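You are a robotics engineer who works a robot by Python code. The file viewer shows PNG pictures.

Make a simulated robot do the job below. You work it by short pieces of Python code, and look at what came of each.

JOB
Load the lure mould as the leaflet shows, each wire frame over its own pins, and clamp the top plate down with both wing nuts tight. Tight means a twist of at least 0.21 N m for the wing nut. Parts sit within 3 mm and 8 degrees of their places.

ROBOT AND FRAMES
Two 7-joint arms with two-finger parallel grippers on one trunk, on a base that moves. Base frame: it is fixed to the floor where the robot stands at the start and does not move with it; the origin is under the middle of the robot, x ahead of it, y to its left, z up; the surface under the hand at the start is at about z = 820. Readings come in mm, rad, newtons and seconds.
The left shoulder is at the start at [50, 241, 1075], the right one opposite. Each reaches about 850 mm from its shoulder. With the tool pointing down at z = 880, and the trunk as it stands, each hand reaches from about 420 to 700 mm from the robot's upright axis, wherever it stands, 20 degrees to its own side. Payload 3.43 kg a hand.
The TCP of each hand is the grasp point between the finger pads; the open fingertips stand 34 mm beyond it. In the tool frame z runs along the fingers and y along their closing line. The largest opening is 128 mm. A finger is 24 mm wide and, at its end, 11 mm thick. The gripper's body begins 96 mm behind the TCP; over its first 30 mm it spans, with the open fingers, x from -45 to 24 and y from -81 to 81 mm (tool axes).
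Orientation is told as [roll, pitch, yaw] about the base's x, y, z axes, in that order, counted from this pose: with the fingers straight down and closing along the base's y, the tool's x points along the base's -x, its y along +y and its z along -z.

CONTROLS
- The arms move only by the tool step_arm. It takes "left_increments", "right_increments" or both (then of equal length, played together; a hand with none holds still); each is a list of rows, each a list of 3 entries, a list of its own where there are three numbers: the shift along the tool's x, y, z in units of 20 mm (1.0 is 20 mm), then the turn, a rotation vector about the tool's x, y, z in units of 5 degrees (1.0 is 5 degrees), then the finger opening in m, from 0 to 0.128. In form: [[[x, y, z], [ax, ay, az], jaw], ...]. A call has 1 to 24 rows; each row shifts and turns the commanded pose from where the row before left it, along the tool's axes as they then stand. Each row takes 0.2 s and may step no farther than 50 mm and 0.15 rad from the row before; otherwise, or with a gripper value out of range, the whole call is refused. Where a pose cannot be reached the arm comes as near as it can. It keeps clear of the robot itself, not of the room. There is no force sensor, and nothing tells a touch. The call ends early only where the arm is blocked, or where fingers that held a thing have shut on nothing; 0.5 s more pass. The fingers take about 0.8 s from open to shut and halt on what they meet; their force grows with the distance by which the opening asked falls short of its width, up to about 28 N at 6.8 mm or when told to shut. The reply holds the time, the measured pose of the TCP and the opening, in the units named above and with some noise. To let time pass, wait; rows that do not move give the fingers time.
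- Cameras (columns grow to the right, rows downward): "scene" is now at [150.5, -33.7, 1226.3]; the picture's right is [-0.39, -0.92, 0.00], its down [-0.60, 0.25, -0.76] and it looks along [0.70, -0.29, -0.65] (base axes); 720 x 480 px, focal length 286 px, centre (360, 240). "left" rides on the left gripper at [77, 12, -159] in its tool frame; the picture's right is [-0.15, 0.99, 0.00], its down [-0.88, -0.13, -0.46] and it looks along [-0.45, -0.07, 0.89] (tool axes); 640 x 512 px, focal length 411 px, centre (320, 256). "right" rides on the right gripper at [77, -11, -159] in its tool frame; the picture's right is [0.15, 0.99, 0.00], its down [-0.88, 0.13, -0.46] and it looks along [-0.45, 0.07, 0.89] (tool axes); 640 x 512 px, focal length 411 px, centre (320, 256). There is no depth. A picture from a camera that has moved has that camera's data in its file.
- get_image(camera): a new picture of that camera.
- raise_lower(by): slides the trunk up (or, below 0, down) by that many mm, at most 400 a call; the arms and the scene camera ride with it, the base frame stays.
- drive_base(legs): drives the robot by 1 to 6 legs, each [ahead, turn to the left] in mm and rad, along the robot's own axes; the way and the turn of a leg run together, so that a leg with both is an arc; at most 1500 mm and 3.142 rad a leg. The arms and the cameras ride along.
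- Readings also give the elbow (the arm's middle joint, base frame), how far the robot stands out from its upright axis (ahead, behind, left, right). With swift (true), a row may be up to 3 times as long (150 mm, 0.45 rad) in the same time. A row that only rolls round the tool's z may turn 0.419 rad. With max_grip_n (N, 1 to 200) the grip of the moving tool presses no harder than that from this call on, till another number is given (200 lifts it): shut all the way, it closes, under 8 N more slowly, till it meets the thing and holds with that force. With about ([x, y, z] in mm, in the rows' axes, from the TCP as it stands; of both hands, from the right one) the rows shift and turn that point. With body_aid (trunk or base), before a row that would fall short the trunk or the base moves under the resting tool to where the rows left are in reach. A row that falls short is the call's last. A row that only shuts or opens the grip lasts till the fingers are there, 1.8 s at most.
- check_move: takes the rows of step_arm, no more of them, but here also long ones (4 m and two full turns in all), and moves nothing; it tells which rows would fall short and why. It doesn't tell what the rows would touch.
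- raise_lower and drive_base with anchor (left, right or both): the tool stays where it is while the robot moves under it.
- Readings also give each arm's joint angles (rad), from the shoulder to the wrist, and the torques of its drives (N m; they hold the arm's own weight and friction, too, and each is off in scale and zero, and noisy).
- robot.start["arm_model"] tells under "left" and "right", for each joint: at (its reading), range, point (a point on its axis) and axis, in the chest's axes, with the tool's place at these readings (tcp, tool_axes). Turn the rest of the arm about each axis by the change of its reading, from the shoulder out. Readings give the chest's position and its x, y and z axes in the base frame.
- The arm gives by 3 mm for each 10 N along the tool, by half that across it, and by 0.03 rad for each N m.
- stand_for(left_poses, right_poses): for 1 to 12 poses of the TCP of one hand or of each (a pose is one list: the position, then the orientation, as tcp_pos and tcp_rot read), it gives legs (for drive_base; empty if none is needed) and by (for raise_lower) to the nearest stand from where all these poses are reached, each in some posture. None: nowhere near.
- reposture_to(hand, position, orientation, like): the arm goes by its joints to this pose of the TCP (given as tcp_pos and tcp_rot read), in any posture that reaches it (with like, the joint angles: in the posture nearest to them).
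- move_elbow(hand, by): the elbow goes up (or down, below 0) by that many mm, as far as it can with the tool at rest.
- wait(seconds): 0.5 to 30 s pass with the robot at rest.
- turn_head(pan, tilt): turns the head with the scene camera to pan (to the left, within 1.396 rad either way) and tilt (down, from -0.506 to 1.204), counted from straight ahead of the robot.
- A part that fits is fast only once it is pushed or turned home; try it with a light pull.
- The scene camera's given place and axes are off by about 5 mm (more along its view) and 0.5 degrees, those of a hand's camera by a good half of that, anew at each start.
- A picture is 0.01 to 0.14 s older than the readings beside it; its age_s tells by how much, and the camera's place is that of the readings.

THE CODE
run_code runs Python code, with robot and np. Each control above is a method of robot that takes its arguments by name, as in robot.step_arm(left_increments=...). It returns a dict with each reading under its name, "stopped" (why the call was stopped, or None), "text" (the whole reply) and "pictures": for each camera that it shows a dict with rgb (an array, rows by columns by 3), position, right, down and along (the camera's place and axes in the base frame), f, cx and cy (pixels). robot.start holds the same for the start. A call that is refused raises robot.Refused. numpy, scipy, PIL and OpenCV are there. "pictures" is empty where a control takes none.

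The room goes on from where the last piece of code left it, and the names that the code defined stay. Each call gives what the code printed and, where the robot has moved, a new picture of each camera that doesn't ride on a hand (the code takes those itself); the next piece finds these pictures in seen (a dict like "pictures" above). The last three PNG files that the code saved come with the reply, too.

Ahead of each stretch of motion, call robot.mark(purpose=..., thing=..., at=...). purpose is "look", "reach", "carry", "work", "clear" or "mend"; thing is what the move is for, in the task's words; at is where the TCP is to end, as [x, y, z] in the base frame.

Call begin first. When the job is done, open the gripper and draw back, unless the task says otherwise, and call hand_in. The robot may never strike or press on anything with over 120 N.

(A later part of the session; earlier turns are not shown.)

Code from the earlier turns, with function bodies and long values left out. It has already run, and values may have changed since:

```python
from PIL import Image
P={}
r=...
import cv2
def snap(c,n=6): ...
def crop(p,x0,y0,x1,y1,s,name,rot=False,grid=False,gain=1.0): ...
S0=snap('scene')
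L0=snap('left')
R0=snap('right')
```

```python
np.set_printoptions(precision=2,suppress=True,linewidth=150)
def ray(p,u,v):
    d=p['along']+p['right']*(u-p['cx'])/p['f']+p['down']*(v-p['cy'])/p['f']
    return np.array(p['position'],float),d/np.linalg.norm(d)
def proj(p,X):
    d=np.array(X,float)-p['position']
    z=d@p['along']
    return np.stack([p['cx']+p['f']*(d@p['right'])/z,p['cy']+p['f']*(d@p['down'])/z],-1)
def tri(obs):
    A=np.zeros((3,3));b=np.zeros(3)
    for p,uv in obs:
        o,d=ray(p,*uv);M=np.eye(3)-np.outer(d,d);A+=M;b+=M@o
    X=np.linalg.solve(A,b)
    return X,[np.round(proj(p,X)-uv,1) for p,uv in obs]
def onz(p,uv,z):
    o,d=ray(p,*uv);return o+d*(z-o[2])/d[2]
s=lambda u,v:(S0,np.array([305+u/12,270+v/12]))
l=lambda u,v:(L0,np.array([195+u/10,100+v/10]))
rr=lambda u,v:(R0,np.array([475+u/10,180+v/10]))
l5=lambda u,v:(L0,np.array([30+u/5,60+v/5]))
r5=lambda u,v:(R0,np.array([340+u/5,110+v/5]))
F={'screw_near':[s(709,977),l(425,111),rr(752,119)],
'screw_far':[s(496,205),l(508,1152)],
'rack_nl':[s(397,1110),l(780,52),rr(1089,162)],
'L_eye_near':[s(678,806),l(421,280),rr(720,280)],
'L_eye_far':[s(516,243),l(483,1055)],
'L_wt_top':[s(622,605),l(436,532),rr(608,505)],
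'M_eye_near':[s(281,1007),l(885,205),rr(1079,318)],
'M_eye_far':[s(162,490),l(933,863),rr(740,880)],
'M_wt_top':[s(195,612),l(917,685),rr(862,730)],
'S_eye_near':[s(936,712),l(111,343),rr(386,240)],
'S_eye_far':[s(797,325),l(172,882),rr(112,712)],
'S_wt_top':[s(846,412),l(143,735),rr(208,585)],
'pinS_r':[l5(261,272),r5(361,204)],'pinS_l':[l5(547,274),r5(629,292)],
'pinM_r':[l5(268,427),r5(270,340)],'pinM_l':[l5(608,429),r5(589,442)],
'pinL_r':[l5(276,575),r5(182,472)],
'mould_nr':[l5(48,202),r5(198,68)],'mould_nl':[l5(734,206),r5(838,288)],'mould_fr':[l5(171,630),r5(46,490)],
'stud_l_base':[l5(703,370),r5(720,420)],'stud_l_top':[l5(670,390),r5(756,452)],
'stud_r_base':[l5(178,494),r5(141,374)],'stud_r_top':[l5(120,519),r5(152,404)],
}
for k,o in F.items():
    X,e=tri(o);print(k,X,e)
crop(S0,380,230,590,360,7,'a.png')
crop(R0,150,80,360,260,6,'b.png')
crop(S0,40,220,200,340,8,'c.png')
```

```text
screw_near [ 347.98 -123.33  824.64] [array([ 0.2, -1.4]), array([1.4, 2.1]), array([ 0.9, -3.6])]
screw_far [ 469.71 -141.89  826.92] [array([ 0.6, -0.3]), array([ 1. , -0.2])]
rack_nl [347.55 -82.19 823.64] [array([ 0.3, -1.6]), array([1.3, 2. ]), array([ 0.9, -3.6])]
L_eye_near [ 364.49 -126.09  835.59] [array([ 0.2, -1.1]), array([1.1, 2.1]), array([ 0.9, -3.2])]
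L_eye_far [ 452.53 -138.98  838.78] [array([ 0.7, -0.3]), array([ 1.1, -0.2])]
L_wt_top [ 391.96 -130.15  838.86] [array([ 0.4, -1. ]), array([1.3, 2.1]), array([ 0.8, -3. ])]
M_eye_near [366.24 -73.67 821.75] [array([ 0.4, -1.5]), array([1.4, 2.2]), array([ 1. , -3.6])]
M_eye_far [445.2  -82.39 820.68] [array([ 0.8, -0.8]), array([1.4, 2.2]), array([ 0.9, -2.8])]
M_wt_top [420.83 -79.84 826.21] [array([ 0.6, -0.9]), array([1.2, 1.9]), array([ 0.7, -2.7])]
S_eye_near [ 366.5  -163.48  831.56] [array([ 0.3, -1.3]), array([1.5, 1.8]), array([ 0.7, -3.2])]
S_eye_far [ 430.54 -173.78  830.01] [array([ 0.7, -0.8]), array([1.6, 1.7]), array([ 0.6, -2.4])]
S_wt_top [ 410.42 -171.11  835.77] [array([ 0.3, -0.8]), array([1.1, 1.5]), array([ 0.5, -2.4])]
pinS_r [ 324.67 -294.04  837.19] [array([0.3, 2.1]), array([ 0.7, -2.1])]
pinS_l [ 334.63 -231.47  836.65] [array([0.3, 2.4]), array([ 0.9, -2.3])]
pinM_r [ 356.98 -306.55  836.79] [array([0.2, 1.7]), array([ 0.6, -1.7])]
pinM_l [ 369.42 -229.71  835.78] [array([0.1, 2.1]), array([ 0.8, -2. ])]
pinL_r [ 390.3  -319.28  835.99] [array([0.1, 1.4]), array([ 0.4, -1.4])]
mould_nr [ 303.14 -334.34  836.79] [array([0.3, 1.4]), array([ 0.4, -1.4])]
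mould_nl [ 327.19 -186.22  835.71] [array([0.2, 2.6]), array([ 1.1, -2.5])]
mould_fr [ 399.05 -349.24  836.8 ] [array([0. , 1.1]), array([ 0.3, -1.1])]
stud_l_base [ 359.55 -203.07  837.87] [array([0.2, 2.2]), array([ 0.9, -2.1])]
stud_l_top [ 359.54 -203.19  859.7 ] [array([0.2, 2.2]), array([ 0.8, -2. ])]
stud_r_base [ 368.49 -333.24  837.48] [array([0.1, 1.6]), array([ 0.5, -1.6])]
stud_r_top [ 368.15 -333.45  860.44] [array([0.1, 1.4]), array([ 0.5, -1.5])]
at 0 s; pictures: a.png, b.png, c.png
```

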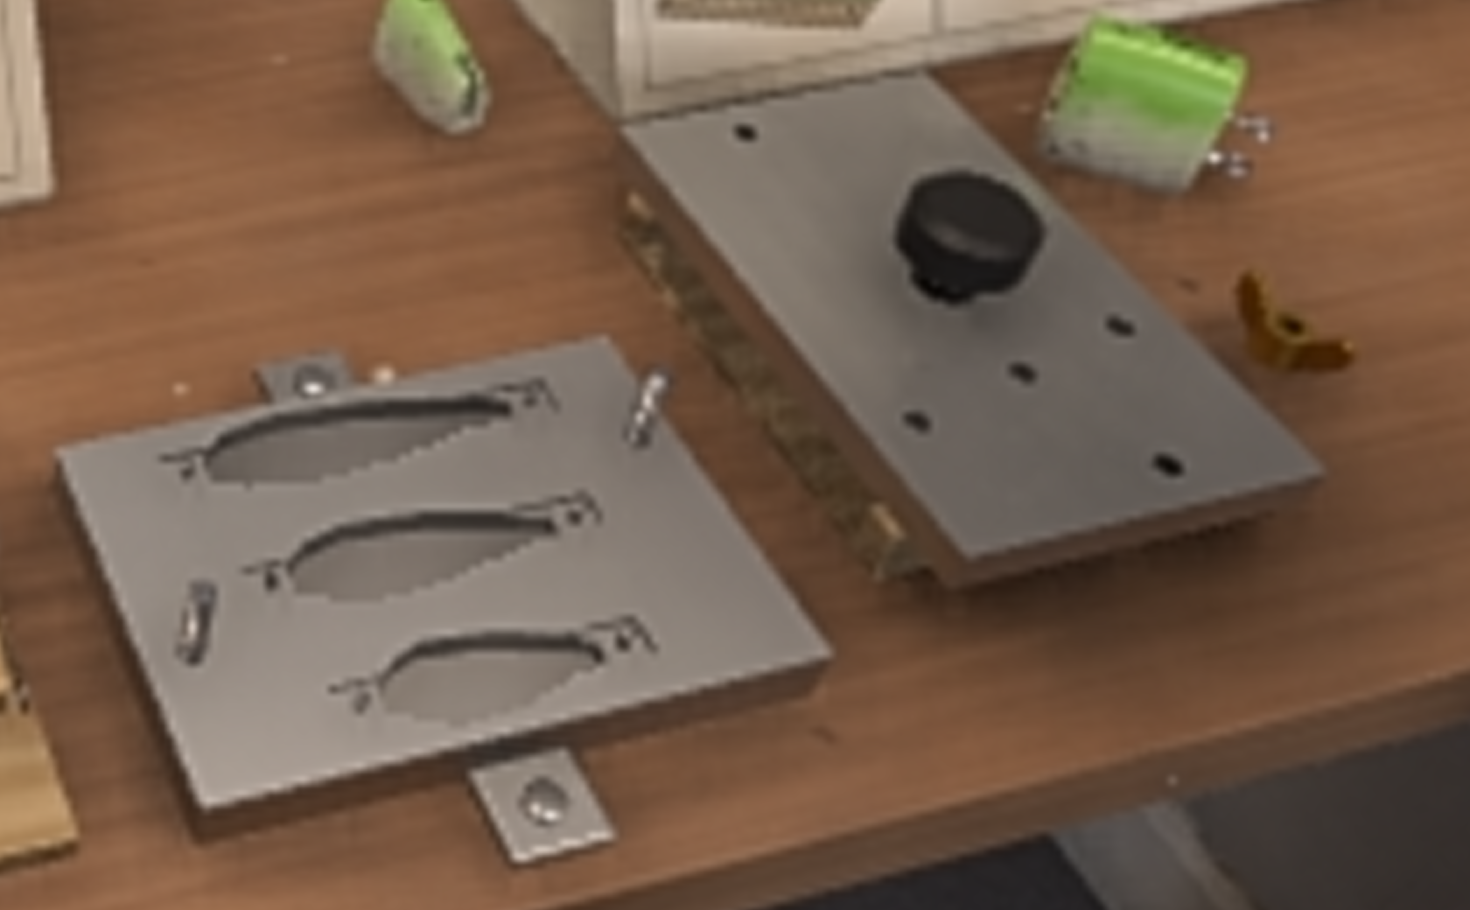

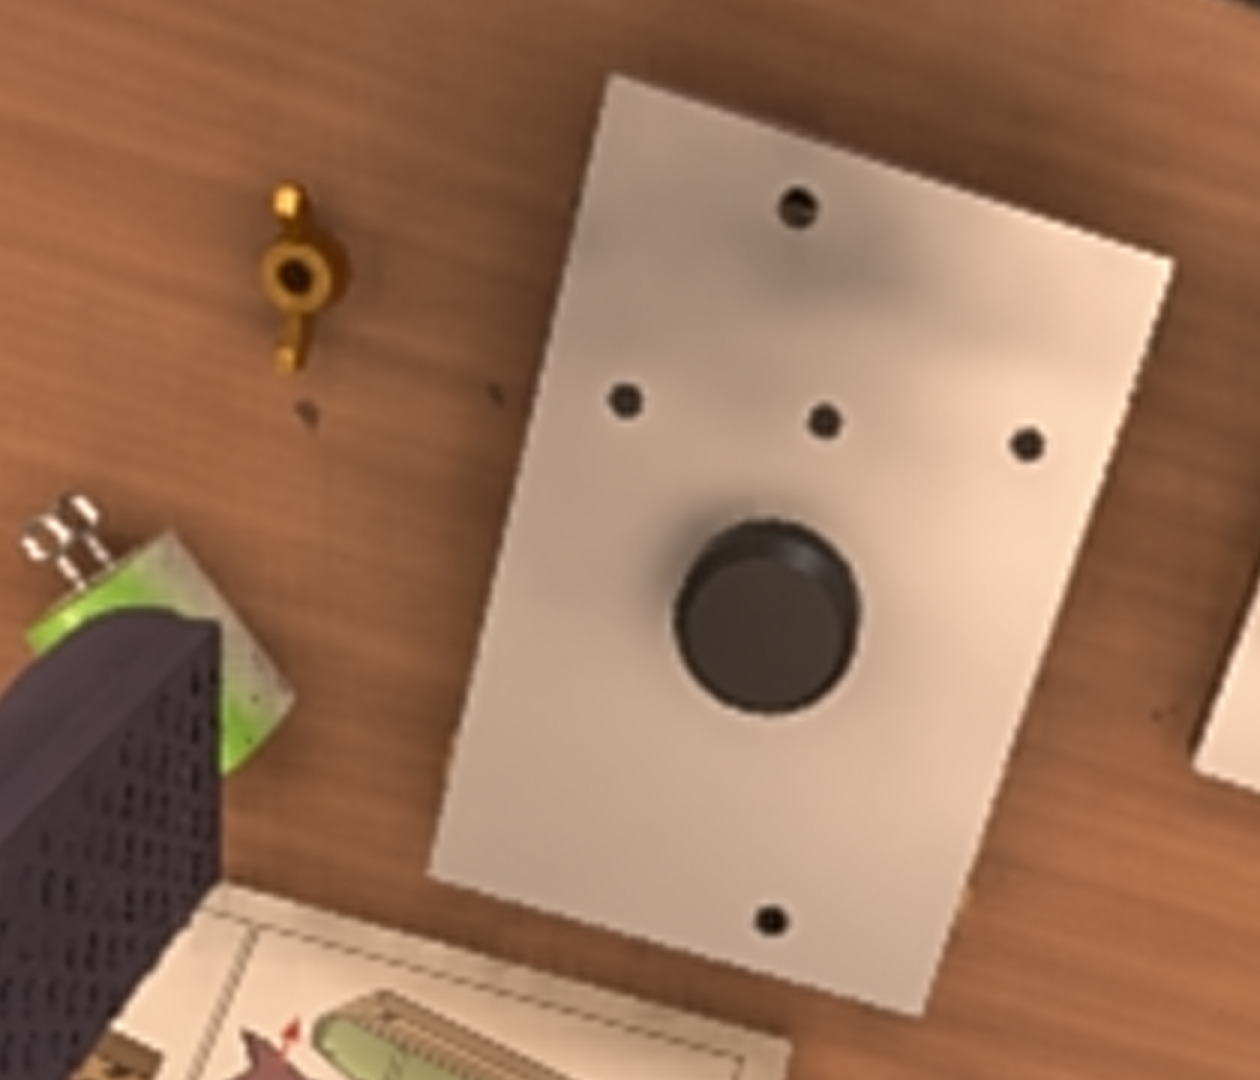

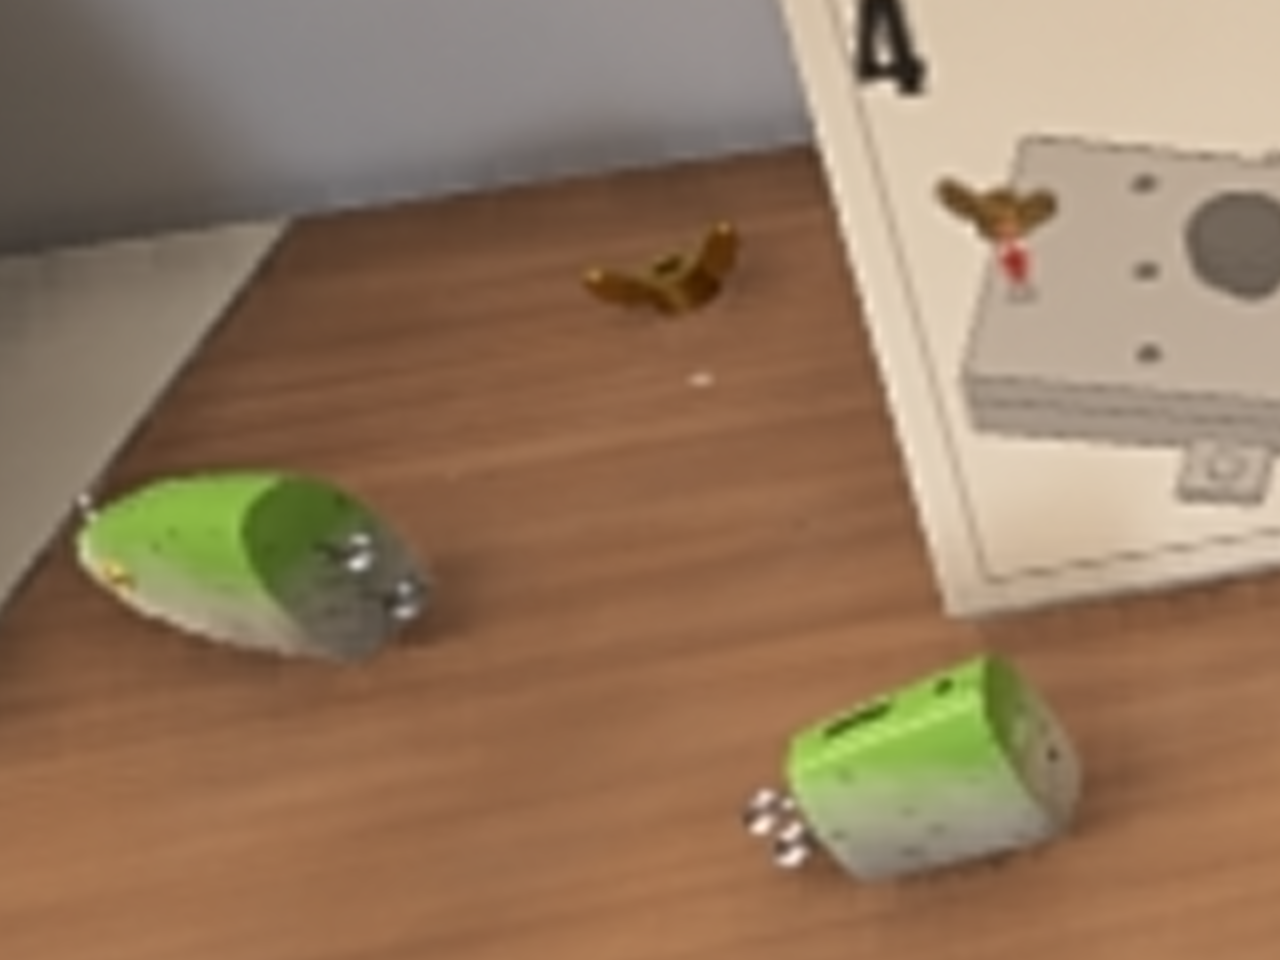

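```python
s7=lambda u,v:(S0,np.array([380+u/7,230+v/7]))
r6=lambda u,v:(R0,np.array([150+u/6,80+v/6]))
s8=lambda u,v:(S0,np.array([40+u/8,220+v/8]))
F['mould_nr'].append(s7(832,655));F['mould_nl'].append(s7(202,810));F['mould_fr'].append(s7(607,337))
F['mould_fl']=[s7(55,452),l5(795,634)]
F['tab_near']=[s7(543,800),l5(396,139),r5(540,117)]
F['tab_far']=[s7(312,382),l5(508,667),r5(318,609)]
F['tp_hole_near']=[s7(1168,465),r6(798,207)]
F['tp_hole_far']=[s7(745,132),r6(771,920)]
F['tp_g1']=[s7(918,420),r6(1027,444)];F['tp_g2']=[s7(1022,372),r6(824,421)];F['tp_g3']=[s7(1120,326),r6(626,400)]
F['tp_nl']=[s7(970,557),r6(1174,261)];F['tp_nr']=[s7(1325,472),r6(611,73)];F['tp_fl']=[s7(622,128),r6(921,1016)];F['tp_fr']=[s7(925,70),r6(428,875)]
F['knob_top']=[s7(972,213),r6(766,632)]
F['nutR_top']=[s7(1292,325),r6(295,276)]
for k,o in F.items():
    X,e=tri(o);print(k,X,e)
print('nutL',onz(*s8(668,265),828))
for nm,uv in dict(bl=(160,296),br=(387,258),b2l=(468,246),b2r=(628,219),wall1=(76,247),wall2=(140,238),wall3=(430,198),edge1=(0,477),edge2=(598,326),tabc=(680,410),tab2=(720,294)).items():
    print(nm,onz(S0,uv,818))
print(onz(*s8(250,560),830),onz(*s8(930,770),830))
print(robot.check_move.__doc__, dir(robot))
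```

```text
screw_near [ 347.98 -123.33  824.64] [array([ 0.2, -1.4]), array([1.4, 2.1]), array([ 0.9, -3.6])]
screw_far [ 469.71 -141.89  826.92] [array([ 0.6, -0.3]), array([ 1. , -0.2])]
rack_nl [347.55 -82.19 823.64] [array([ 0.3, -1.6]), array([1.3, 2. ]), array([ 0.9, -3.6])]
L_eye_near [ 364.49 -126.09  835.59] [array([ 0.2, -1.1]), array([1.1, 2.1]), array([ 0.9, -3.2])]
L_eye_far [ 452.53 -138.98  838.78] [array([ 0.7, -0.3]), array([ 1.1, -0.2])]
L_wt_top [ 391.96 -130.15  838.86] [array([ 0.4, -1. ]), array([1.3, 2.1]), array([ 0.8, -3. ])]
M_eye_near [366.24 -73.67 821.75] [array([ 0.4, -1.5]), array([1.4, 2.2]), array([ 1. , -3.6])]
M_eye_far [445.2  -82.39 820.68] [array([ 0.8, -0.8]), array([1.4, 2.2]), array([ 0.9, -2.8])]
M_wt_top [420.83 -79.84 826.21] [array([ 0.6, -0.9]), array([1.2, 1.9]), array([ 0.7, -2.7])]
S_eye_near [ 366.5  -163.48  831.56] [array([ 0.3, -1.3]), array([1.5, 1.8]), array([ 0.7, -3.2])]
S_eye_far [ 430.54 -173.78  830.01] [array([ 0.7, -0.8]), array([1.6, 1.7]), array([ 0.6, -2.4])]
S_wt_top [ 410.42 -171.11  835.77] [array([ 0.3, -0.8]), array([1.1, 1.5]), array([ 0.5, -2.4])]
pinS_r [ 324.67 -294.04  837.19] [array([0.3, 2.1]), array([ 0.7, -2.1])]
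pinS_l [ 334.63 -231.47  836.65] [array([0.3, 2.4]), array([ 0.9, -2.3])]
pinM_r [ 356.98 -306.55  836.79] [array([0.2, 1.7]), array([ 0.6, -1.7])]
pinM_l [ 369.42 -229.71  835.78] [array([0.1, 2.1]), array([ 0.8, -2. ])]
pinL_r [ 390.3  -319.28  835.99] [array([0.1, 1.4]), array([ 0.4, -1.4])]
mould_nr [ 302.92 -334.36  834.66] [array([1.3, 0.9]), array([ 0.2, -1.9]), array([ 0.1, -0.8])]
mould_nl [ 326.67 -185.74  833.  ] [array([1.3, 1.8]), array([ 0.7, -3.5]), array([-0.1, -1.4])]
mould_fr [ 399.31 -349.26  834.75] [array([1.1, 0.8]), array([ 0.2, -1.6]), array([ 0.2, -0.6])]
stud_l_base [ 359.55 -203.07  837.87] [array([0.2, 2.2]), array([ 0.9, -2.1])]
stud_l_top [ 359.54 -203.19  859.7 ] [array([0.2, 2.2]), array([ 0.8, -2. ])]
stud_r_base [ 368.49 -333.24  837.48] [array([0.1, 1.6]), array([ 0.5, -1.6])]
stud_r_top [ 368.15 -333.45  860.44] [array([0.1, 1.4]), array([ 0.5, -1.5])]
mould_fl [ 421.48 -200.43  833.01] [array([ 0.6, -0.3]), array([ 0.9, -0.1])]
tab_near [ 302.68 -257.98  825.5 ] [array([ 0.2, -0.9]), array([1.6, 1.7]), array([ 0.6, -2.7])]
tab_far [ 423.51 -277.44  823.42] [array([ 0.5, -0.6]), array([1.3, 1.1]), array([ 0.3, -1.7])]
tp_hole_near [ 307.52 -434.17  847.14] [array([-0.6, -0.4]), array([-0.2, -1. ])]
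tp_hole_far [ 439.74 -425.72  844.73] [array([-0.1, -0.1]), array([-0.1, -0.1])]
tp_g1 [ 341.16 -390.56  846.52] [array([-0.5, -0.4]), array([-0.1, -1. ])]
tp_g2 [ 342.64 -426.    846.33] [array([-0.4, -0.3]), array([-0.1, -0.7])]
tp_g3 [ 343.99 -460.23  847.03] [array([-0.3, -0.2]), array([-0.1, -0.5])]
tp_nl [ 306.41 -370.66  847.27] [array([-0.9, -0.7]), array([-0.2, -1.6])]
tp_nr [ 291.39 -466.47  847.22] [array([-0.4, -0.3]), array([-0.2, -0.7])]
tp_fl [ 455.24 -394.78  844.81] [array([-0.3, -0.3]), array([-0.1, -0.7])]
tp_fr [ 439.22 -490.94  846.44] [array([-0.,  0.]), array([-0.,  0.])]
knob_top [ 374.28 -430.74  870.68] [array([-0.2, -0.2]), array([-0.1, -0.4])]
nutR_top [ 335.02 -521.46  830.16] [array([-0.2, -0.1]), array([-0.1, -0.3])]
nutL [726.56 245.6  828.  ]
bl [585.89 171.02 818.  ]
br [ 516.27 -246.59  818.  ]
b2l [ 482.21 -423.09  818.  ]
b2r [ 412.86 -840.04  818.  ]
wall1 [802.29 349.66 818.  ]
wall2 [783.71 228.36 818.  ]
wall3 [ 675.56 -454.2   818.  ]
edge1 [370.22 309.51 818.  ]
edge2 [ 242.65 -491.08  818.  ]
tabc [ 117.68 -469.18  818.  ]
tab2 [ 202.37 -756.62  818.  ]
[648.63 311.08 830.  ] [529.1  166.38 830.  ]
None ['Refused', '__class__', '__delattr__', '__dict__', '__dir__', '__doc__', '__eq__', '__firstlineno__', '__format__', '__ge__', '__getattr__', '__getattribute__', '__getstate__', '__gt__', '__hash__', '__init__', '__init_subclass__', '__le__', '__lt__', '__module__', '__ne__', '__new__', '__reduce__', '__reduce_ex__', '__repr__', '__setattr__', '__sizeof__', '__static_attributes__', '__str__', '__subclasshook__', '__weakref__', '_answer', '_n', 'start']
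at 0 s; pictures: none, as the robot has not moved
```

```python
from scipy.spatial.transform import Rotation as Rot, Slerp
from scipy.optimize import least_squares
for i in range(3):
    r=robot.get_image(camera='right'); print({k:v for k,v in r.items() if k!='pictures'}, r['pictures']['right']['position'], r['pictures']['right']['along']*100)
RB=np.diag([-1.,1,-1])
def Rrpy(rpy): return Rot.from_euler('xyz',rpy).as_matrix()@RB
def rpyR(R): return Rot.from_matrix(R@RB).as_euler('xyz')
def Ryaw(d): return Rrpy([0,0,np.radians(d)])
def Rax(a,d): a=np.array(a,float); return Rot.from_rotvec(a/np.linalg.norm(a)*np.radians(d)).as_matrix()
def rows_from(p,R,poses):
    rows=[]
    for q,Q,j in poses:
        rows.append([list(map(float,R.T@(q-p)/20)),list(map(float,np.degrees(Rot.from_matrix(R.T@Q).as_rotvec())/5)),float(j)/1000])
        p,R=q,Q
    return rows
AM=robot.start['arm_model']
def fk(h,q,chest=np.array([0,0,1074.3])):
    m=AM[h];R=np.eye(3);t=np.zeros(3);pts=[]
    for i in range(7):
        a=np.array(m['axis'][i]);a/=np.linalg.norm(a);c=np.array(m['point'][i])
        pts.append(R@c+t+chest)
        Ri=Rot.from_rotvec(a*(q[i]-m['at'][i])).as_matrix()
        t=R@(c-Ri@c)+t;R=R@Ri
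    return R@np.array(m['tcp'])+t+chest,R@np.array(m['tool_axes']).T,np.array(pts)
def ik(h,p,R,q0,chest=np.array([0,0,1074.3])):
    rg=np.array(AM[h]['range'])
    def f(q):
        a,B,_=fk(h,q,chest)
        return np.r_[a-p,200*Rot.from_matrix(B@R.T).as_rotvec(),1.0*(q-q0)]
    s_=least_squares(f,np.clip(q0,rg[:,0]+.021,rg[:,1]-.021),bounds=(rg[:,0]+.02,rg[:,1]-.02))
    return s_.x,np.linalg.norm(s_.fun[:6]),fk(h,s_.x,chest)[2][3]
st=robot.start
q0=np.array(st['right_joint angles'])
tests=[((392,-130,868),-9),((400,-250,868),-99),((421,-80,858),-189),((365,-255,868),-99),((410,-171,866),-189),((331,-251,868),-99),((374,-431,890),-9),((363,-268,890),-99),((335,-521,855),-9),((368,-333,890),-9)]
for dz in (0,80,150):
    print('dz',dz)
    for p_,y_ in tests:
        q00=q0.copy();q00[6]=-2.3-np.radians(y_)
        print(p_,y_,*ik('right',np.array(p_,float),Ryaw(y_),q00,np.array([0,0,1074.3+dz])))
rows=rows_from(np.array(st['right_tcp_pos']),Rrpy(st['right_tcp_rot']),[(np.array(p_,float),Ryaw(y_),30) for p_,y_ in tests[:6]])
print(robot.check_move(right_increments=rows)['text'])
```

```text
{'stopped': None, 'text': 'taken', 'taken': ''} [ 242.5 -406.  1278.8] [ 45.04   6.55 -89.04]
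{'stopped': None, 'text': 'taken', 'taken': ''} [ 242.5 -406.  1278.8] [ 45.04   6.55 -89.04]
{'stopped': None, 'text': 'taken', 'taken': ''} [ 242.5 -406.  1278.8] [ 45.04   6.55 -89.04]
dz 0
(392, -130, 868) -9 [-1.1   2.55  1.12  2.01 -1.28  1.27 -1.7 ] 0.019195117673444877 [ 291.04 -400.31 1188.65]
(400, -250, 868) -99 [-0.76  2.34  0.67  2.05 -1.18  1.13 -0.5 ] 0.006100875082618292 [ 216.82 -455.29 1225.4 ]
(421, -80, 858) -189 [-1.13  2.55  1.14  1.98 -1.31  1.15  1.42] 35.93948927018748 [ 295.03 -400.2  1180.02]
(365, -255, 868) -99 [-0.7   2.26  0.64  2.18 -1.23  1.14 -0.44] 0.00716531843802768 [ 194.69 -472.66 1222.57]
(410, -171, 866) -189 [-0.9   2.55  0.84  1.98 -1.15  1.11  1.24] 0.007499865660666314 [ 265.94 -402.88 1228.32]
(331, -251, 868) -99 [-0.64  2.21  0.62  2.31 -1.26  1.15 -0.35] 0.008467132726724828 [ 179.12 -482.91 1220.57]
(374, -431, 890) -9 [-0.35  1.81  0.36  1.94 -1.36  1.5  -2.54] 0.004131939394533839 [  94.6  -540.82 1143.09]
(363, -268, 890) -99 [-0.62  2.22  0.62  2.18 -1.18  1.21 -0.5 ] 0.006112841715344498 [ 176.16 -482.05 1224.54]
(335, -521, 855) -9 [-0.4   1.36  0.62  1.85 -1.7   1.82 -2.83] 0.012629651961010367 [  44.15 -546.86 1019.23]
(368, -333, 890) -9 [-0.52  2.03  0.51  2.11 -1.25  1.32 -2.25] 0.004780986616803293 [ 137.8  -514.28 1193.51]
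dz 80
(392, -130, 868) -9 [-1.13  2.55  0.9   2.06 -1.42  0.99 -1.68] 17.93493214325929 [ 295.48 -402.23 1255.81]
(400, -250, 868) -99 [-0.97  2.36  0.64  2.04 -1.37  0.97 -0.41] 0.009098758103943195 [ 248.75 -450.02 1270.  ]
(421, -80, 858) -189 [-1.13  2.55  0.9   2.04 -1.42  0.86  1.44] 57.52911807367216 [ 295.48 -402.27 1255.75]
(365, -255, 868) -99 [-0.93  2.28  0.61  2.17 -1.46  0.99 -0.33] 0.010874280520508603 [ 229.56 -468.   1267.5 ]
(410, -171, 866) -189 [-1.13  2.55  0.85  1.97 -1.38  1.02  1.34] 0.010548162494083854 [ 295.22 -402.81 1255.52]
(331, -251, 868) -99 [-0.91  2.23  0.6   2.3  -1.54  1.01 -0.23] 0.012966401017051729 [ 217.26 -478.92 1263.88]
(374, -431, 890) -9 [-0.54  1.81  0.31  1.95 -1.46  1.27 -2.52] 0.005469861698694873 [ 107.97 -540.61 1213.35]
(363, -268, 890) -99 [-0.84  2.23  0.59  2.19 -1.4   1.04 -0.4 ] 0.009504392728349775 [ 209.07 -479.4  1274.51]
(335, -521, 855) -9 [-0.54  1.35  0.5   1.83 -1.77  1.57 -2.84] 0.013885223919501194 [  35.38 -545.88 1095.55]
(368, -333, 890) -9 [-0.73  2.05  0.47  2.12 -1.42  1.12 -2.19] 0.007488079382717889 [ 163.48 -512.82 1253.49]
dz 150
(392, -130, 868) -9 [-1.13  2.55  0.68  2.1  -1.55  0.71 -1.65] 47.99293567759539 [ 295.23 -404.81 1322.22]
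(400, -250, 868) -99 [-1.13  2.46  0.56  1.97 -1.49  0.79 -0.34] 0.013080717530374552 [ 280.44 -429.33 1313.74]
(421, -80, 858) -189 [-1.13  2.55  0.71  2.07 -1.54  0.63  1.47] 88.2896984191639 [ 295.29 -404.5  1322.59]
(365, -255, 868) -99 [-1.13  2.35  0.57  2.1  -1.63  0.84 -0.23] 0.015287217625956629 [ 261.98 -453.36 1305.21]
(410, -171, 866) -189 [-1.13  2.55  0.63  2.01 -1.49  0.72  1.37] 30.791185387676546 [ 295.08 -405.47 1321.47]
(331, -251, 868) -99 [-1.13  2.3   0.56  2.23 -1.75  0.87 -0.11] 0.018229886577390362 [ 251.98 -464.59 1300.43]
(374, -431, 890) -9 [-0.81  1.89  0.33  1.9  -1.51  1.02 -2.5 ] 0.00749180660371318 [ 137.8  -533.68 1281.2 ]
(363, -268, 890) -99 [-1.07  2.27  0.59  2.14 -1.6   0.91 -0.3 ] 0.013101461246893549 [ 239.75 -471.92 1309.49]
(335, -521, 855) -9 [-0.54  1.47  0.19  1.75 -1.73  1.24 -2.81] 0.012529117543785427 [  53.02 -550.06 1191.3 ]
(368, -333, 890) -9 [-0.97  2.1   0.47  2.07 -1.57  0.94 -2.12] 0.010480593337599745 [ 194.96 -504.71 1302.04]
right hand would fall short: row 1, 2, 3, 4 (row 1: the arm would meet the other arm; short by 24.0 mm and 0.017 rad; another posture of the arm reaches the last pose; with body_aid the robot looks for a place from which the rows are in reach)
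at 0 s; pictures: scene
```

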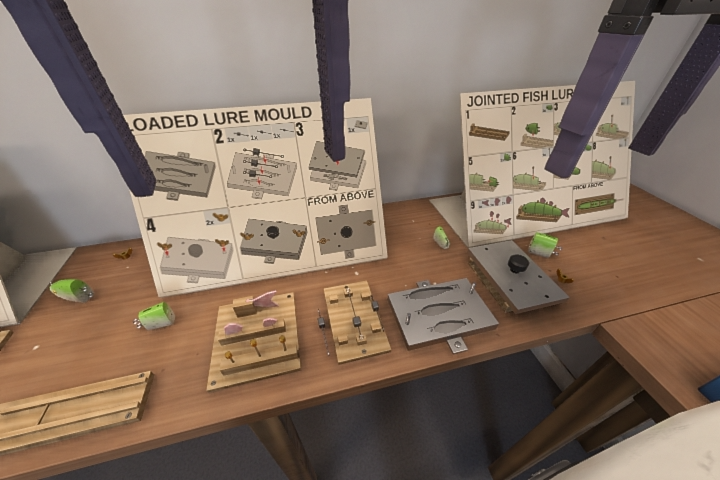

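```python
seq=[((392,-130,900),-9),((392,-130,868),-9),((400,-250,880),-99),((421,-75,855),-189),((365,-255,868),-99),((410,-171,866),-189),((331,-251,868),-99),((331,-251,930),-99),((374,-431,890),-9),((363,-268,890),-99),((335,-521,855),-9),((368,-333,890),-9)]
for hd in (8,12,15,18):
    Z=Rax([0,0,1],-hd)
    rows=rows_from(np.array(st['right_tcp_pos']),Rrpy(st['right_tcp_rot']),[(Z@np.array(p_,float),Z@Ryaw(y_),30) for p_,y_ in seq[:10]])
    print(hd,robot.check_move(right_increments=rows)['text'])
    q=q0.copy()
    for p_,y_ in seq:
        q[6]=-2.0-np.radians(y_)
        q,e,el=ik('right',Z@np.array(p_,float),Z@Ryaw(y_),q)
        print('  ',p_,y_,q,round(e,2),Z.T@el)
for uv,z in (((270,420),770),((295,478),500),((590,365),770),((500,465),0)):
    print(onz(S0,uv,z))
```

```text
8 every row is in reach
   (392, -130, 900) -9 [-0.72  2.48  0.8   2.13 -1.07  1.13 -1.75] 0.01 [ 284.29 -383.96 1255.64]
   (392, -130, 868) -9 [-0.77  2.51  0.74  2.15 -1.14  1.04 -1.72] 0.0 [ 296.22 -375.53 1248.75]
   (400, -250, 880) -99 [-0.55  2.12  0.51  2.17 -1.23  1.23 -0.45] 0.01 [ 222.64 -473.77 1210.37]
   (421, -75, 855) -189 [-1.13  2.55  1.11  1.97 -1.3   1.25  1.54] 1.46 [ 347.98 -355.44 1179.48]
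   (365, -255, 868) -99 [-0.99  1.83  1.06  2.31 -1.43  1.51 -0.32] 0.01 [ 209.64 -512.05 1118.88]
   (410, -171, 866) -189 [-1.11  2.2   1.13  2.12 -1.37  1.38  1.4 ] 0.0 [ 295.3  -444.06 1154.57]
   (331, -251, 868) -99 [-1.03  1.77  1.12  2.43 -1.44  1.55 -0.24] 0.0 [ 195.65 -519.53 1107.27]
   (331, -251, 930) -99 [-0.89  1.8   1.23  2.38 -1.24  1.69 -0.25] 0.0 [ 196.57 -516.74 1124.09]
   (374, -431, 890) -9 [-0.98  1.41  1.22  2.03 -1.55  1.82 -2.53] 0.01 [ 104.3  -540.95 1051.26]
   (363, -268, 890) -99 [-1.06  1.77  1.22  2.3  -1.4   1.62 -0.36] 0.0 [ 197.82 -518.63 1107.62]
   (335, -521, 855) -9 [-1.13  1.2   1.33  1.92 -1.66  1.78 -2.86] 0.01 [  41.04 -536.4  1029.57]
   (368, -333, 890) -9 [-1.13  1.59  1.32  2.22 -1.45  1.72 -2.17] 0.0 [ 150.17 -535.14 1080.17]
12 every row is in reach
   (392, -130, 900) -9 [-0.67  2.39  0.74  2.19 -1.1   1.15 -1.71] 0.01 [ 294.64 -390.43 1250.51]
   (392, -130, 868) -9 [-0.72  2.42  0.69  2.21 -1.17  1.05 -1.67] 0.0 [ 306.41 -381.19 1245.38]
   (400, -250, 880) -99 [-0.43  1.98  0.42  2.23 -1.29  1.32 -0.41] 0.01 [ 226.9  -485.84 1185.61]
   (421, -75, 855) -189 [-0.94  2.55  0.88  2.03 -1.2   1.1   1.53] 0.01 [ 349.63 -337.17 1220.05]
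   (365, -255, 868) -99 [-0.77  1.71  0.85  2.36 -1.45  1.55 -0.31] 0.01 [ 211.18 -513.39 1106.87]
   (410, -171, 866) -189 [-0.95  2.13  0.95  2.18 -1.35  1.34  1.41] 0.0 [ 300.08 -443.2  1167.61]
   (331, -251, 868) -99 [-0.87  1.63  0.99  2.48 -1.45  1.61 -0.24] 0.01 [ 197.15 -519.89 1089.24]
   (331, -251, 930) -99 [-0.74  1.68  1.11  2.43 -1.23  1.75 -0.23] 0.0 [ 202.95 -516.51 1106.41]
   (374, -431, 890) -9 [-0.86  1.27  1.19  2.07 -1.6   1.93 -2.55] 0.01 [ 110.98 -531.18 1020.16]
   (363, -268, 890) -99 [-0.95  1.64  1.15  2.35 -1.41  1.68 -0.35] 0.0 [ 200.48 -518.65 1091.31]
   (335, -521, 855) -9 [-1.13  1.07  1.38  1.94 -1.69  1.84 -2.9 ] 0.01 [  44.13 -525.44 1014.83]
   (368, -333, 890) -9 [-1.12  1.46  1.35  2.27 -1.46  1.77 -2.18] 0.0 [ 151.1  -531.58 1063.3 ]
15 every row is in reach
   (392, -130, 900) -9 [-0.62  2.32  0.7   2.24 -1.12  1.17 -1.68] 0.01 [ 302.26 -395.7  1244.45]
   (392, -130, 868) -9 [-0.67  2.35  0.64  2.26 -1.2   1.07 -1.64] 0.0 [ 313.81 -386.25 1240.5 ]
   (400, -250, 880) -99 [-0.42  1.78  0.49  2.27 -1.38  1.5  -0.37] 0.01 [ 232.9  -499.39 1133.72]
   (421, -75, 855) -189 [-0.91  2.48  0.84  2.08 -1.22  1.1   1.56] 0.01 [ 357.67 -339.05 1220.4 ]
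   (365, -255, 868) -99 [-0.03  2.22 -0.13  2.4  -1.2   1.01 -0.46] 0.02 [ 200.32 -453.87 1258.11]
   (410, -171, 866) -189 [-0.46  2.45  0.3   2.23 -1.05  0.89  1.24] 0.01 [ 281.8  -374.7  1282.41]
   (331, -251, 868) -99 [ 0.01  2.38 -0.21  2.49 -1.1   0.86 -0.51] 5.15 [ 184.3  -424.28 1296.49]
   (331, -251, 930) -99 [ 0.25  2.35 -0.15  2.46 -0.93  1.11 -0.58] 0.0 [ 135.42 -444.1  1288.03]
   (374, -431, 890) -9 [ 0.45  2.29 -0.8   2.09 -1.08  1.1  -2.76] 0.01 [ 105.18 -473.43 1253.9 ]
   (363, -268, 890) -99 [ 0.11  2.2  -0.19  2.39 -1.14  1.1  -0.54] 0.01 [ 175.29 -464.85 1254.28]
   (335, -521, 855) -9 [ 0.89  2.23 -1.24  1.95 -1.27  1.22 -2.98] 0.05 [  51.44 -502.43 1189.33]
   (368, -333, 890) -9 [ 0.97  1.86 -0.87  2.3  -1.37  1.55 -2.23] 0.01 [ 136.67 -525.09 1126.86]
18 right hand would fall short: row 7, 8 (row 7: joint 4 at its end (1 is at the shoulder); short by 18.0 mm and 0.227 rad; another posture of the arm reaches the last pose; with body_aid the robot looks for a place from which the rows are in reach)
   (392, -130, 900) -9 [-0.56  2.24  0.65  2.29 -1.15  1.2  -1.64] 0.01 [ 309.78 -401.43 1235.89]
   (392, -130, 868) -9 [-0.62  2.27  0.59  2.31 -1.23  1.1  -1.61] 0.0 [ 320.97 -392.19 1232.94]
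   (400, -250, 880) -99 [ 0.01  2.12 -0.12  2.31 -1.2   1.14 -0.48] 0.02 [ 221.29 -460.24 1235.51]
   (421, -75, 855) -189 [-0.72  2.55  0.6   2.13 -1.11  0.94  1.51] 0.01 [ 350.   -313.01 1260.68]
   (365, -255, 868) -99 [ 0.03  2.4  -0.3   2.44 -1.08  0.83 -0.57] 0.02 [ 200.13 -412.92 1299.71]
   (410, -171, 866) -189 [-0.36  2.51  0.14  2.28 -0.98  0.8   1.18] 0.01 [ 279.71 -352.73 1303.18]
   (331, -251, 868) -99 [ 0.06  2.46 -0.34  2.49 -1.    0.8  -0.62] 11.78 [ 189.12 -402.02 1312.26]
   (331, -251, 930) -99 [ 0.34  2.44 -0.29  2.49 -0.88  1.07 -0.65] 0.81 [ 128.35 -427.09 1300.18]
   (374, -431, 890) -9 [ 0.52  2.35 -0.92  2.11 -1.06  1.08 -2.8 ] 0.01 [ 106.33 -463.03 1259.23]
   (363, -268, 890) -99 [ 0.3   2.16 -0.35  2.42 -1.18  1.15 -0.53] 0.01 [ 173.32 -471.52 1240.2 ]
   (335, -521, 855) -9 [ 1.12  2.27 -1.37  1.96 -1.35  1.33 -2.98] 0.07 [  42.8  -501.99 1159.37]
   (368, -333, 890) -9 [ 1.19  1.94 -1.07  2.33 -1.38  1.58 -2.24] 0.0 [ 133.69 -521.27 1117.97]
[329.97  29.06 770.  ]
[313.83  37.43 500.  ]
[ 209.64 -463.13  770.  ]
[ 188.78 -570.96    0.  ]
at 0 s; pictures: scene
```

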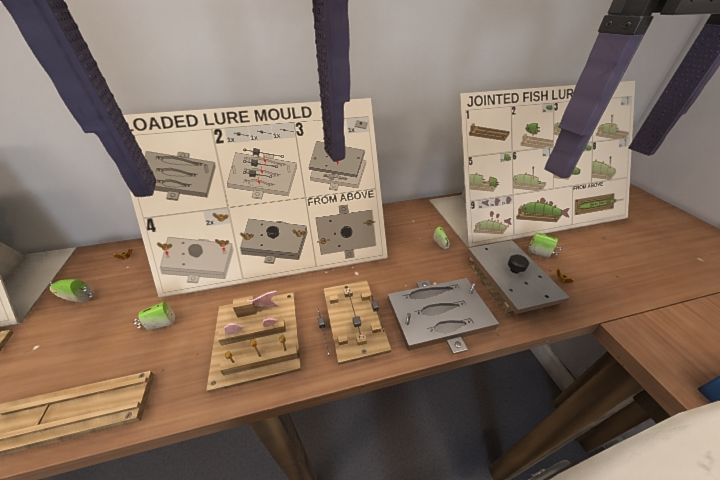

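```python
robot.mark(purpose='reach',thing='long wire frame',at=[392,-130,868])
r=robot.drive_base(legs=[[0,0.175]])
print(r['text'])
last=r
S1=snap('scene');L1=snap('left');R1=snap('right')
for p in (S1,L1,R1): print({k:v for k,v in p.items() if k!='rgb'})
crop(L1,0,0,640,512,2,'a.png');crop(R1,0,0,640,512,2,'b.png');
```

```text
clock: 1.3
left_tcp_pos: [370.5, 32.2, 1156.4]
left_tcp_rot: [0.0, 0.0, 0.176]
left_opening: 127.8
left_joint angles: [2.372, 0.035, -1.602, 1.183, -0.808, 1.848, -1.894]
left_joint torques: [11.62, 3.77, 3.82, -4.1, 0.01, 0.05, 0.02]
left_elbow: [220.8, 275.7, 1297.3]
right_tcp_pos: [384.4, -333.2, 1119.6]
right_tcp_rot: [0.001, 0.0, 0.177]
right_opening: 127.9
right_joint angles: [-0.019, 2.07, 0.59, 1.765, -0.923, 1.953, -2.66]
right_joint torques: [7.1, 7.75, 4.39, -3.04, -0.01, -0.01, -0.02]
right_elbow: [155.8, -487.4, 1231.6]
trunk travel left (down, up): [-246.0, 155.0]
robot x, y, heading: [-1.6, -0.2, 0.177]
stands out: [416.0, 280.0, 296.0, 579.0]
chest position: [0.8, 0.8, 1074.3]
chest axes: [[0.9845, 0.1752, 0.0], [-0.1752, 0.9845, 0.0], [0.0, 0.0, 1.0]]
head pan, tilt: [-0.396, 0.709]
{'position': array([ 154.1,   -6.8, 1226.2]), 'right': array([-0.22, -0.98,  0.  ]), 'down': array([-0.64,  0.14, -0.76]), 'along': array([ 0.74, -0.17, -0.65]), 'f': 286.1, 'cx': 360.0, 'cy': 240.0, 'age_s': 0.033}
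{'position': array([ 294.2,   29.8, 1315.4]), 'right': array([-0.03,  1.  , -0.  ]), 'down': array([0.89, 0.03, 0.46]), 'along': array([ 0.46,  0.01, -0.89]), 'f': 411.0, 'cx': 320.0, 'cy': 256.0, 'age_s': 0.052}
{'position': array([ 310.6, -358.4, 1277.9]), 'right': array([-0.32,  0.95,  0.  ]), 'down': array([0.84, 0.28, 0.46]), 'along': array([ 0.43,  0.15, -0.89]), 'f': 411.0, 'cx': 320.0, 'cy': 256.0, 'age_s': 0.037}
at 1 s; pictures: scene, a.png, b.png
```

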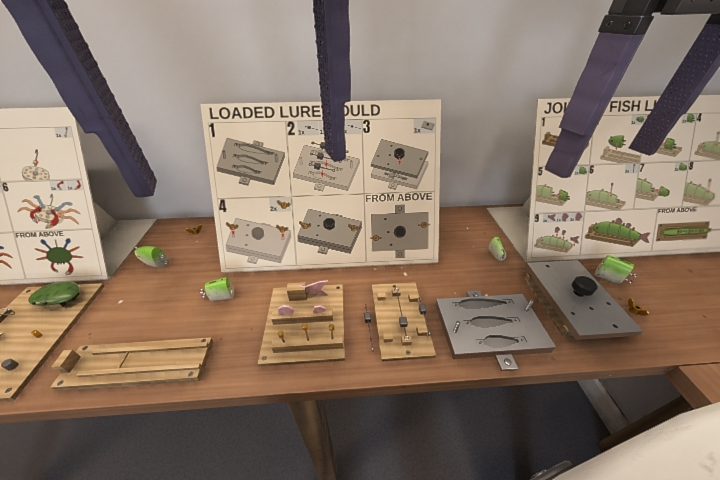

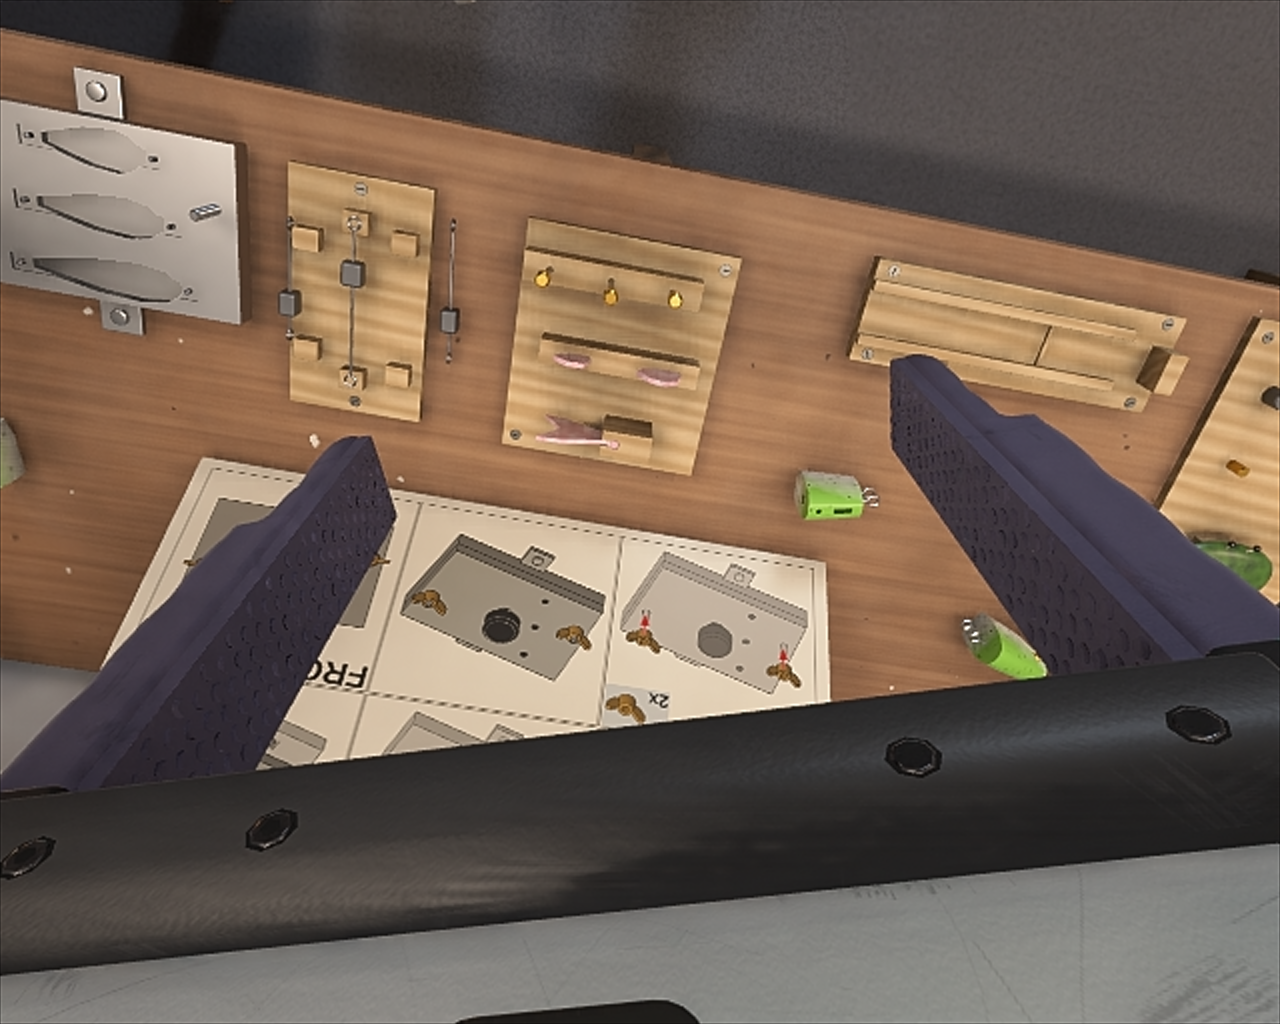

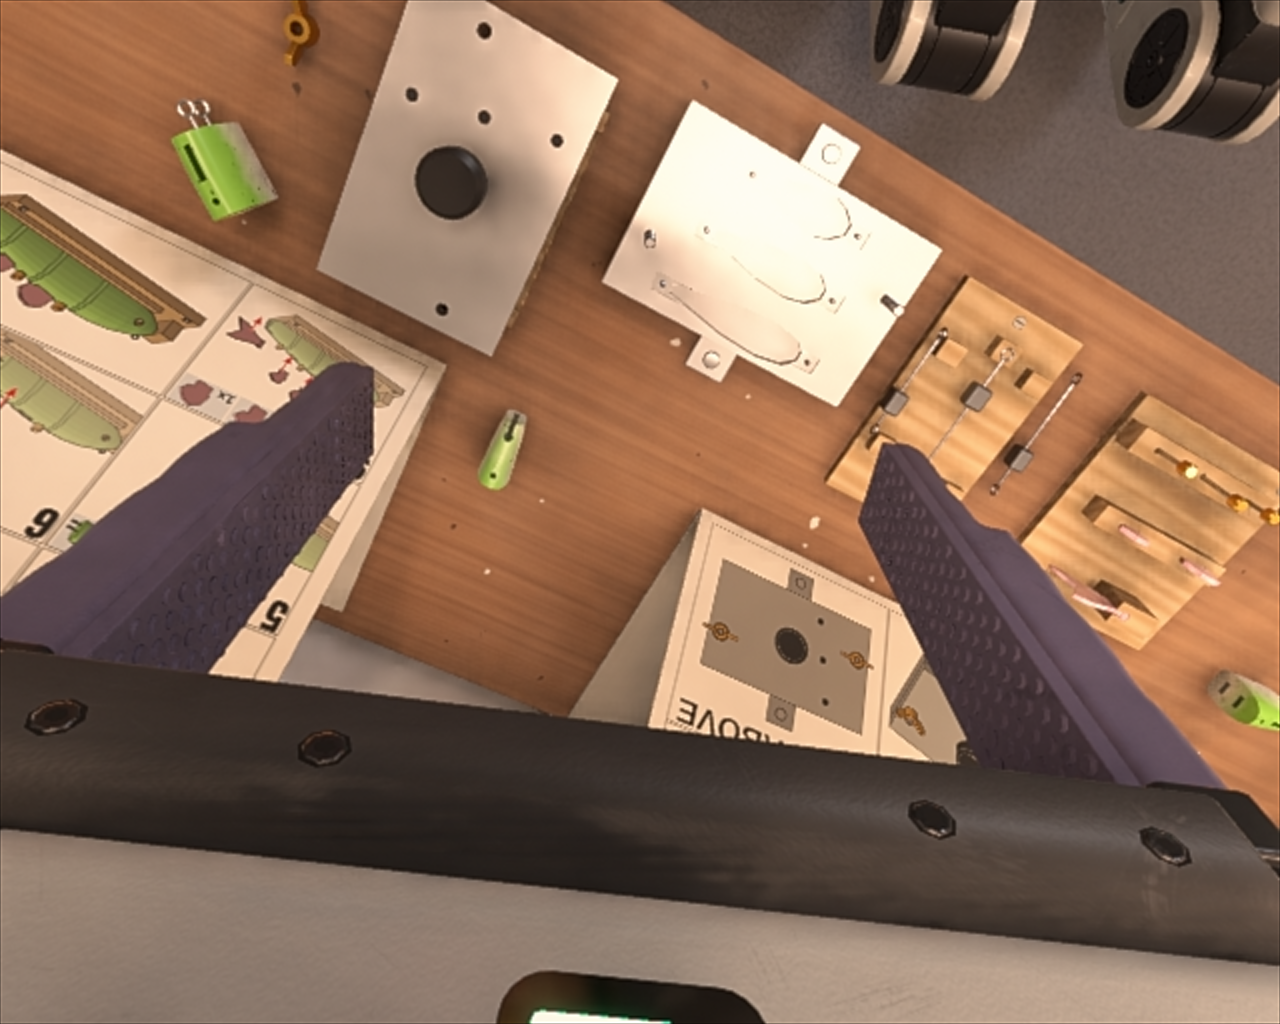

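```python
def camR(p): 
    M=np.stack([p['right'],p['down'],p['along']],1);U,_,V=np.linalg.svd(M);return U@V
dR=camR(S1)@camR(S0).T; dt=S1['position']-dR@S0['position']
print(np.degrees(Rot.from_matrix(dR).as_rotvec()),dt)
for a,b in ((L0,L1),(R0,R1)):
    print(dR@a['position']+dt-b['position'],np.degrees(Rot.from_matrix(camR(b)@(dR@camR(a)).T).as_rotvec()))
for h,a,rd in (('left',L0,st),('left',L1,last),('right',R0,st),('right',R1,last)):
    R=Rrpy(rd[h+'_tcp_rot']);print(h,R.T@(a['position']-rd[h+'_tcp_pos']),(R.T@camR(a)).T.ravel()*100)
CMD={h:[dR@(np.array(AM[h]['tcp'])+[0,0,1074.3])+dt, dR@Ryaw(0),128.] for h in ('left','right')}
print(CMD)
LOG=[]
def ease(t): return t*t*(3-2*t)
def path(h,wps,speed=120,wspeed=35,nmin=1):
    """wps: list of (p,R,jaw). smooth timing along the polyline; speed mm/s mean, wspeed deg/s mean"""
    pts=[tuple(CMD[h])]+[(np.array(p,float),R,j) for p,R,j in wps]
    T=[]
    for a,b in zip(pts[:-1],pts[1:]):
        T.append(max(np.linalg.norm(b[0]-a[0])/speed,np.degrees(Rot.from_matrix(a[1].T@b[1]).magnitude())/wspeed,1e-3))
    C=np.r_[0,np.cumsum(T)]
    n=max(nmin,int(np.ceil(C[-1]/0.2)))
    while True:
        w=np.ones(n)
        if n>=3: w[0]=w[-1]=0.5
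        if n>=6: w[0]=w[-1]=0.35;w[1]=w[-2]=0.75
        ts=np.cumsum(w)/w.sum()*C[-1]
        out=[]
        for t in ts:
            i=min(np.searchsorted(C,t-1e-9)-1,len(T)-1);f=min((t-C[i])/T[i],1);a,b=pts[i],pts[i+1]
            out.append((a[0]+(b[0]-a[0])*f,a[1]@Rot.from_rotvec(Rot.from_matrix(a[1].T@b[1]).as_rotvec()*f).as_matrix(),b[2]))
        rows=rows_from(CMD[h][0],CMD[h][1],out)
        if all(np.linalg.norm(r_[0])*20<49 and np.radians(np.linalg.norm(r_[1])*5)<0.148 for r_ in rows): return out
        n+=1
def play(h,poses,check=True,quiet=False,**kw):
    global last
    for k in range(0,len(poses),24):
        ps=poses[k:k+24]
        rows=rows_from(CMD[h][0],CMD[h][1],ps)
        if check:
            t=robot.check_move(**{h+'_increments':rows})['text']
            if 'every row is in reach' not in t: raise RuntimeError(t)
        r=robot.step_arm(**{h+'_increments':rows},**kw);last=r
        CMD[h]=list(ps[-1])
        e=np.array(r[h+'_tcp_pos'])-CMD[h][0];er=np.degrees(Rot.from_matrix(Rrpy(r[h+'_tcp_rot'])@CMD[h][1].T).as_rotvec())
        LOG.append((h,list(CMD[h]),{k:v for k,v in r.items() if k!='pictures'}))
        if not quiet or r['stopped']: print('t',r['clock'],'cmd',CMD[h][0],'err',e,er,'open',r[h+'_opening'],'stop',r['stopped'],'\n  q',r[h+'_joint angles'],'tq',r[h+'_joint torques'],'chest',r['chest position'])
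        if r['stopped']: print(r['text']);raise RuntimeError('stopped')
    return r
def go(h,p,R=None,j=None,speed=120,wspeed=35,nmin=1,**kw):
    return play(h,path(h,[(p,CMD[h][1] if R is None else R,CMD[h][2] if j is None else j)],speed,wspeed,nmin),**kw)
V={}
def look(h,name,n=8):
    p=snap(h,n);p['cmd']=[np.array(CMD[h][0]),np.array(CMD[h][1]),CMD[h][2]];p['rd']={k:v for k,v in last.items() if k!='pictures'};p['hand']=h;V[name]=p
    return p
for nm,p,h,rd in (('R0',R0,'right',st),('R1',R1,'right',last),('L0',L0,'left',st),('L1',L1,'left',last)):
    p['rd']={k:v for k,v in rd.items() if k!='pictures'};p['hand']=h;V[nm]=p
robot.mark(purpose='reach',thing='long wire frame',at=[392,-130,868])
r=go('right',[385,-250,975],Ryaw(-3),128,speed=170)
print(r['pictures'].keys())
R2=look('right','R2');crop(R2,0,0,640,512,2,'a.png');
```

```text
[ 0.    0.   10.09] [-0.04  0.01 -0.09]
[-2.05  0.46  0.09] [-0.09  0.03 -0.08]
[-0.69  1.18  0.79] [ 0.18 -0.07  0.07]
left [  78.28   12.62 -159.39] [-14.72  98.91   0.18 -87.99 -13.01 -45.7  -45.18  -6.89  88.95]
left [  75.54   11.   -159.  ] [-14.65  98.92   0.24 -88.04 -12.92 -45.64 -45.11  -6.9   88.98]
right [  76.75  -10.26 -160.14] [ 14.51  98.94   0.22 -88.05  13.01 -45.58 -45.12   6.42  89.01]
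right [  77.08  -11.65 -158.31] [ 14.43  98.95  -0.17 -88.03  12.77 -45.68 -45.18   6.74  88.96]
{'left': [array([ 371.02,   32.21, 1156.39]), array([[-0.98, -0.18, -0.  ],
       [-0.18,  0.98,  0.  ],
       [ 0.  ,  0.  , -1.  ]]), 128.0], 'right': [array([ 383.76, -333.31, 1118.89]), array([[-0.98, -0.18, -0.  ],
       [-0.18,  0.98,  0.  ],
       [ 0.  ,  0.  , -1.  ]]), 128.0]}
t 2.7 cmd [ 385. -250.  975.] err [-0.4 -0.1 -0.7] [0.01 0.11 0.14] open 127.9 stop None 
  q [-0.227, 2.091, 0.494, 2.155, -1.025, 1.473, -2.171] tq [8.31, 6.07, 4.6, -3.24, 0.01, -0.01, -0.06] chest [0.8, 0.8, 1074.3]
dict_keys([])
at 3 s; pictures: scene, a.png
```

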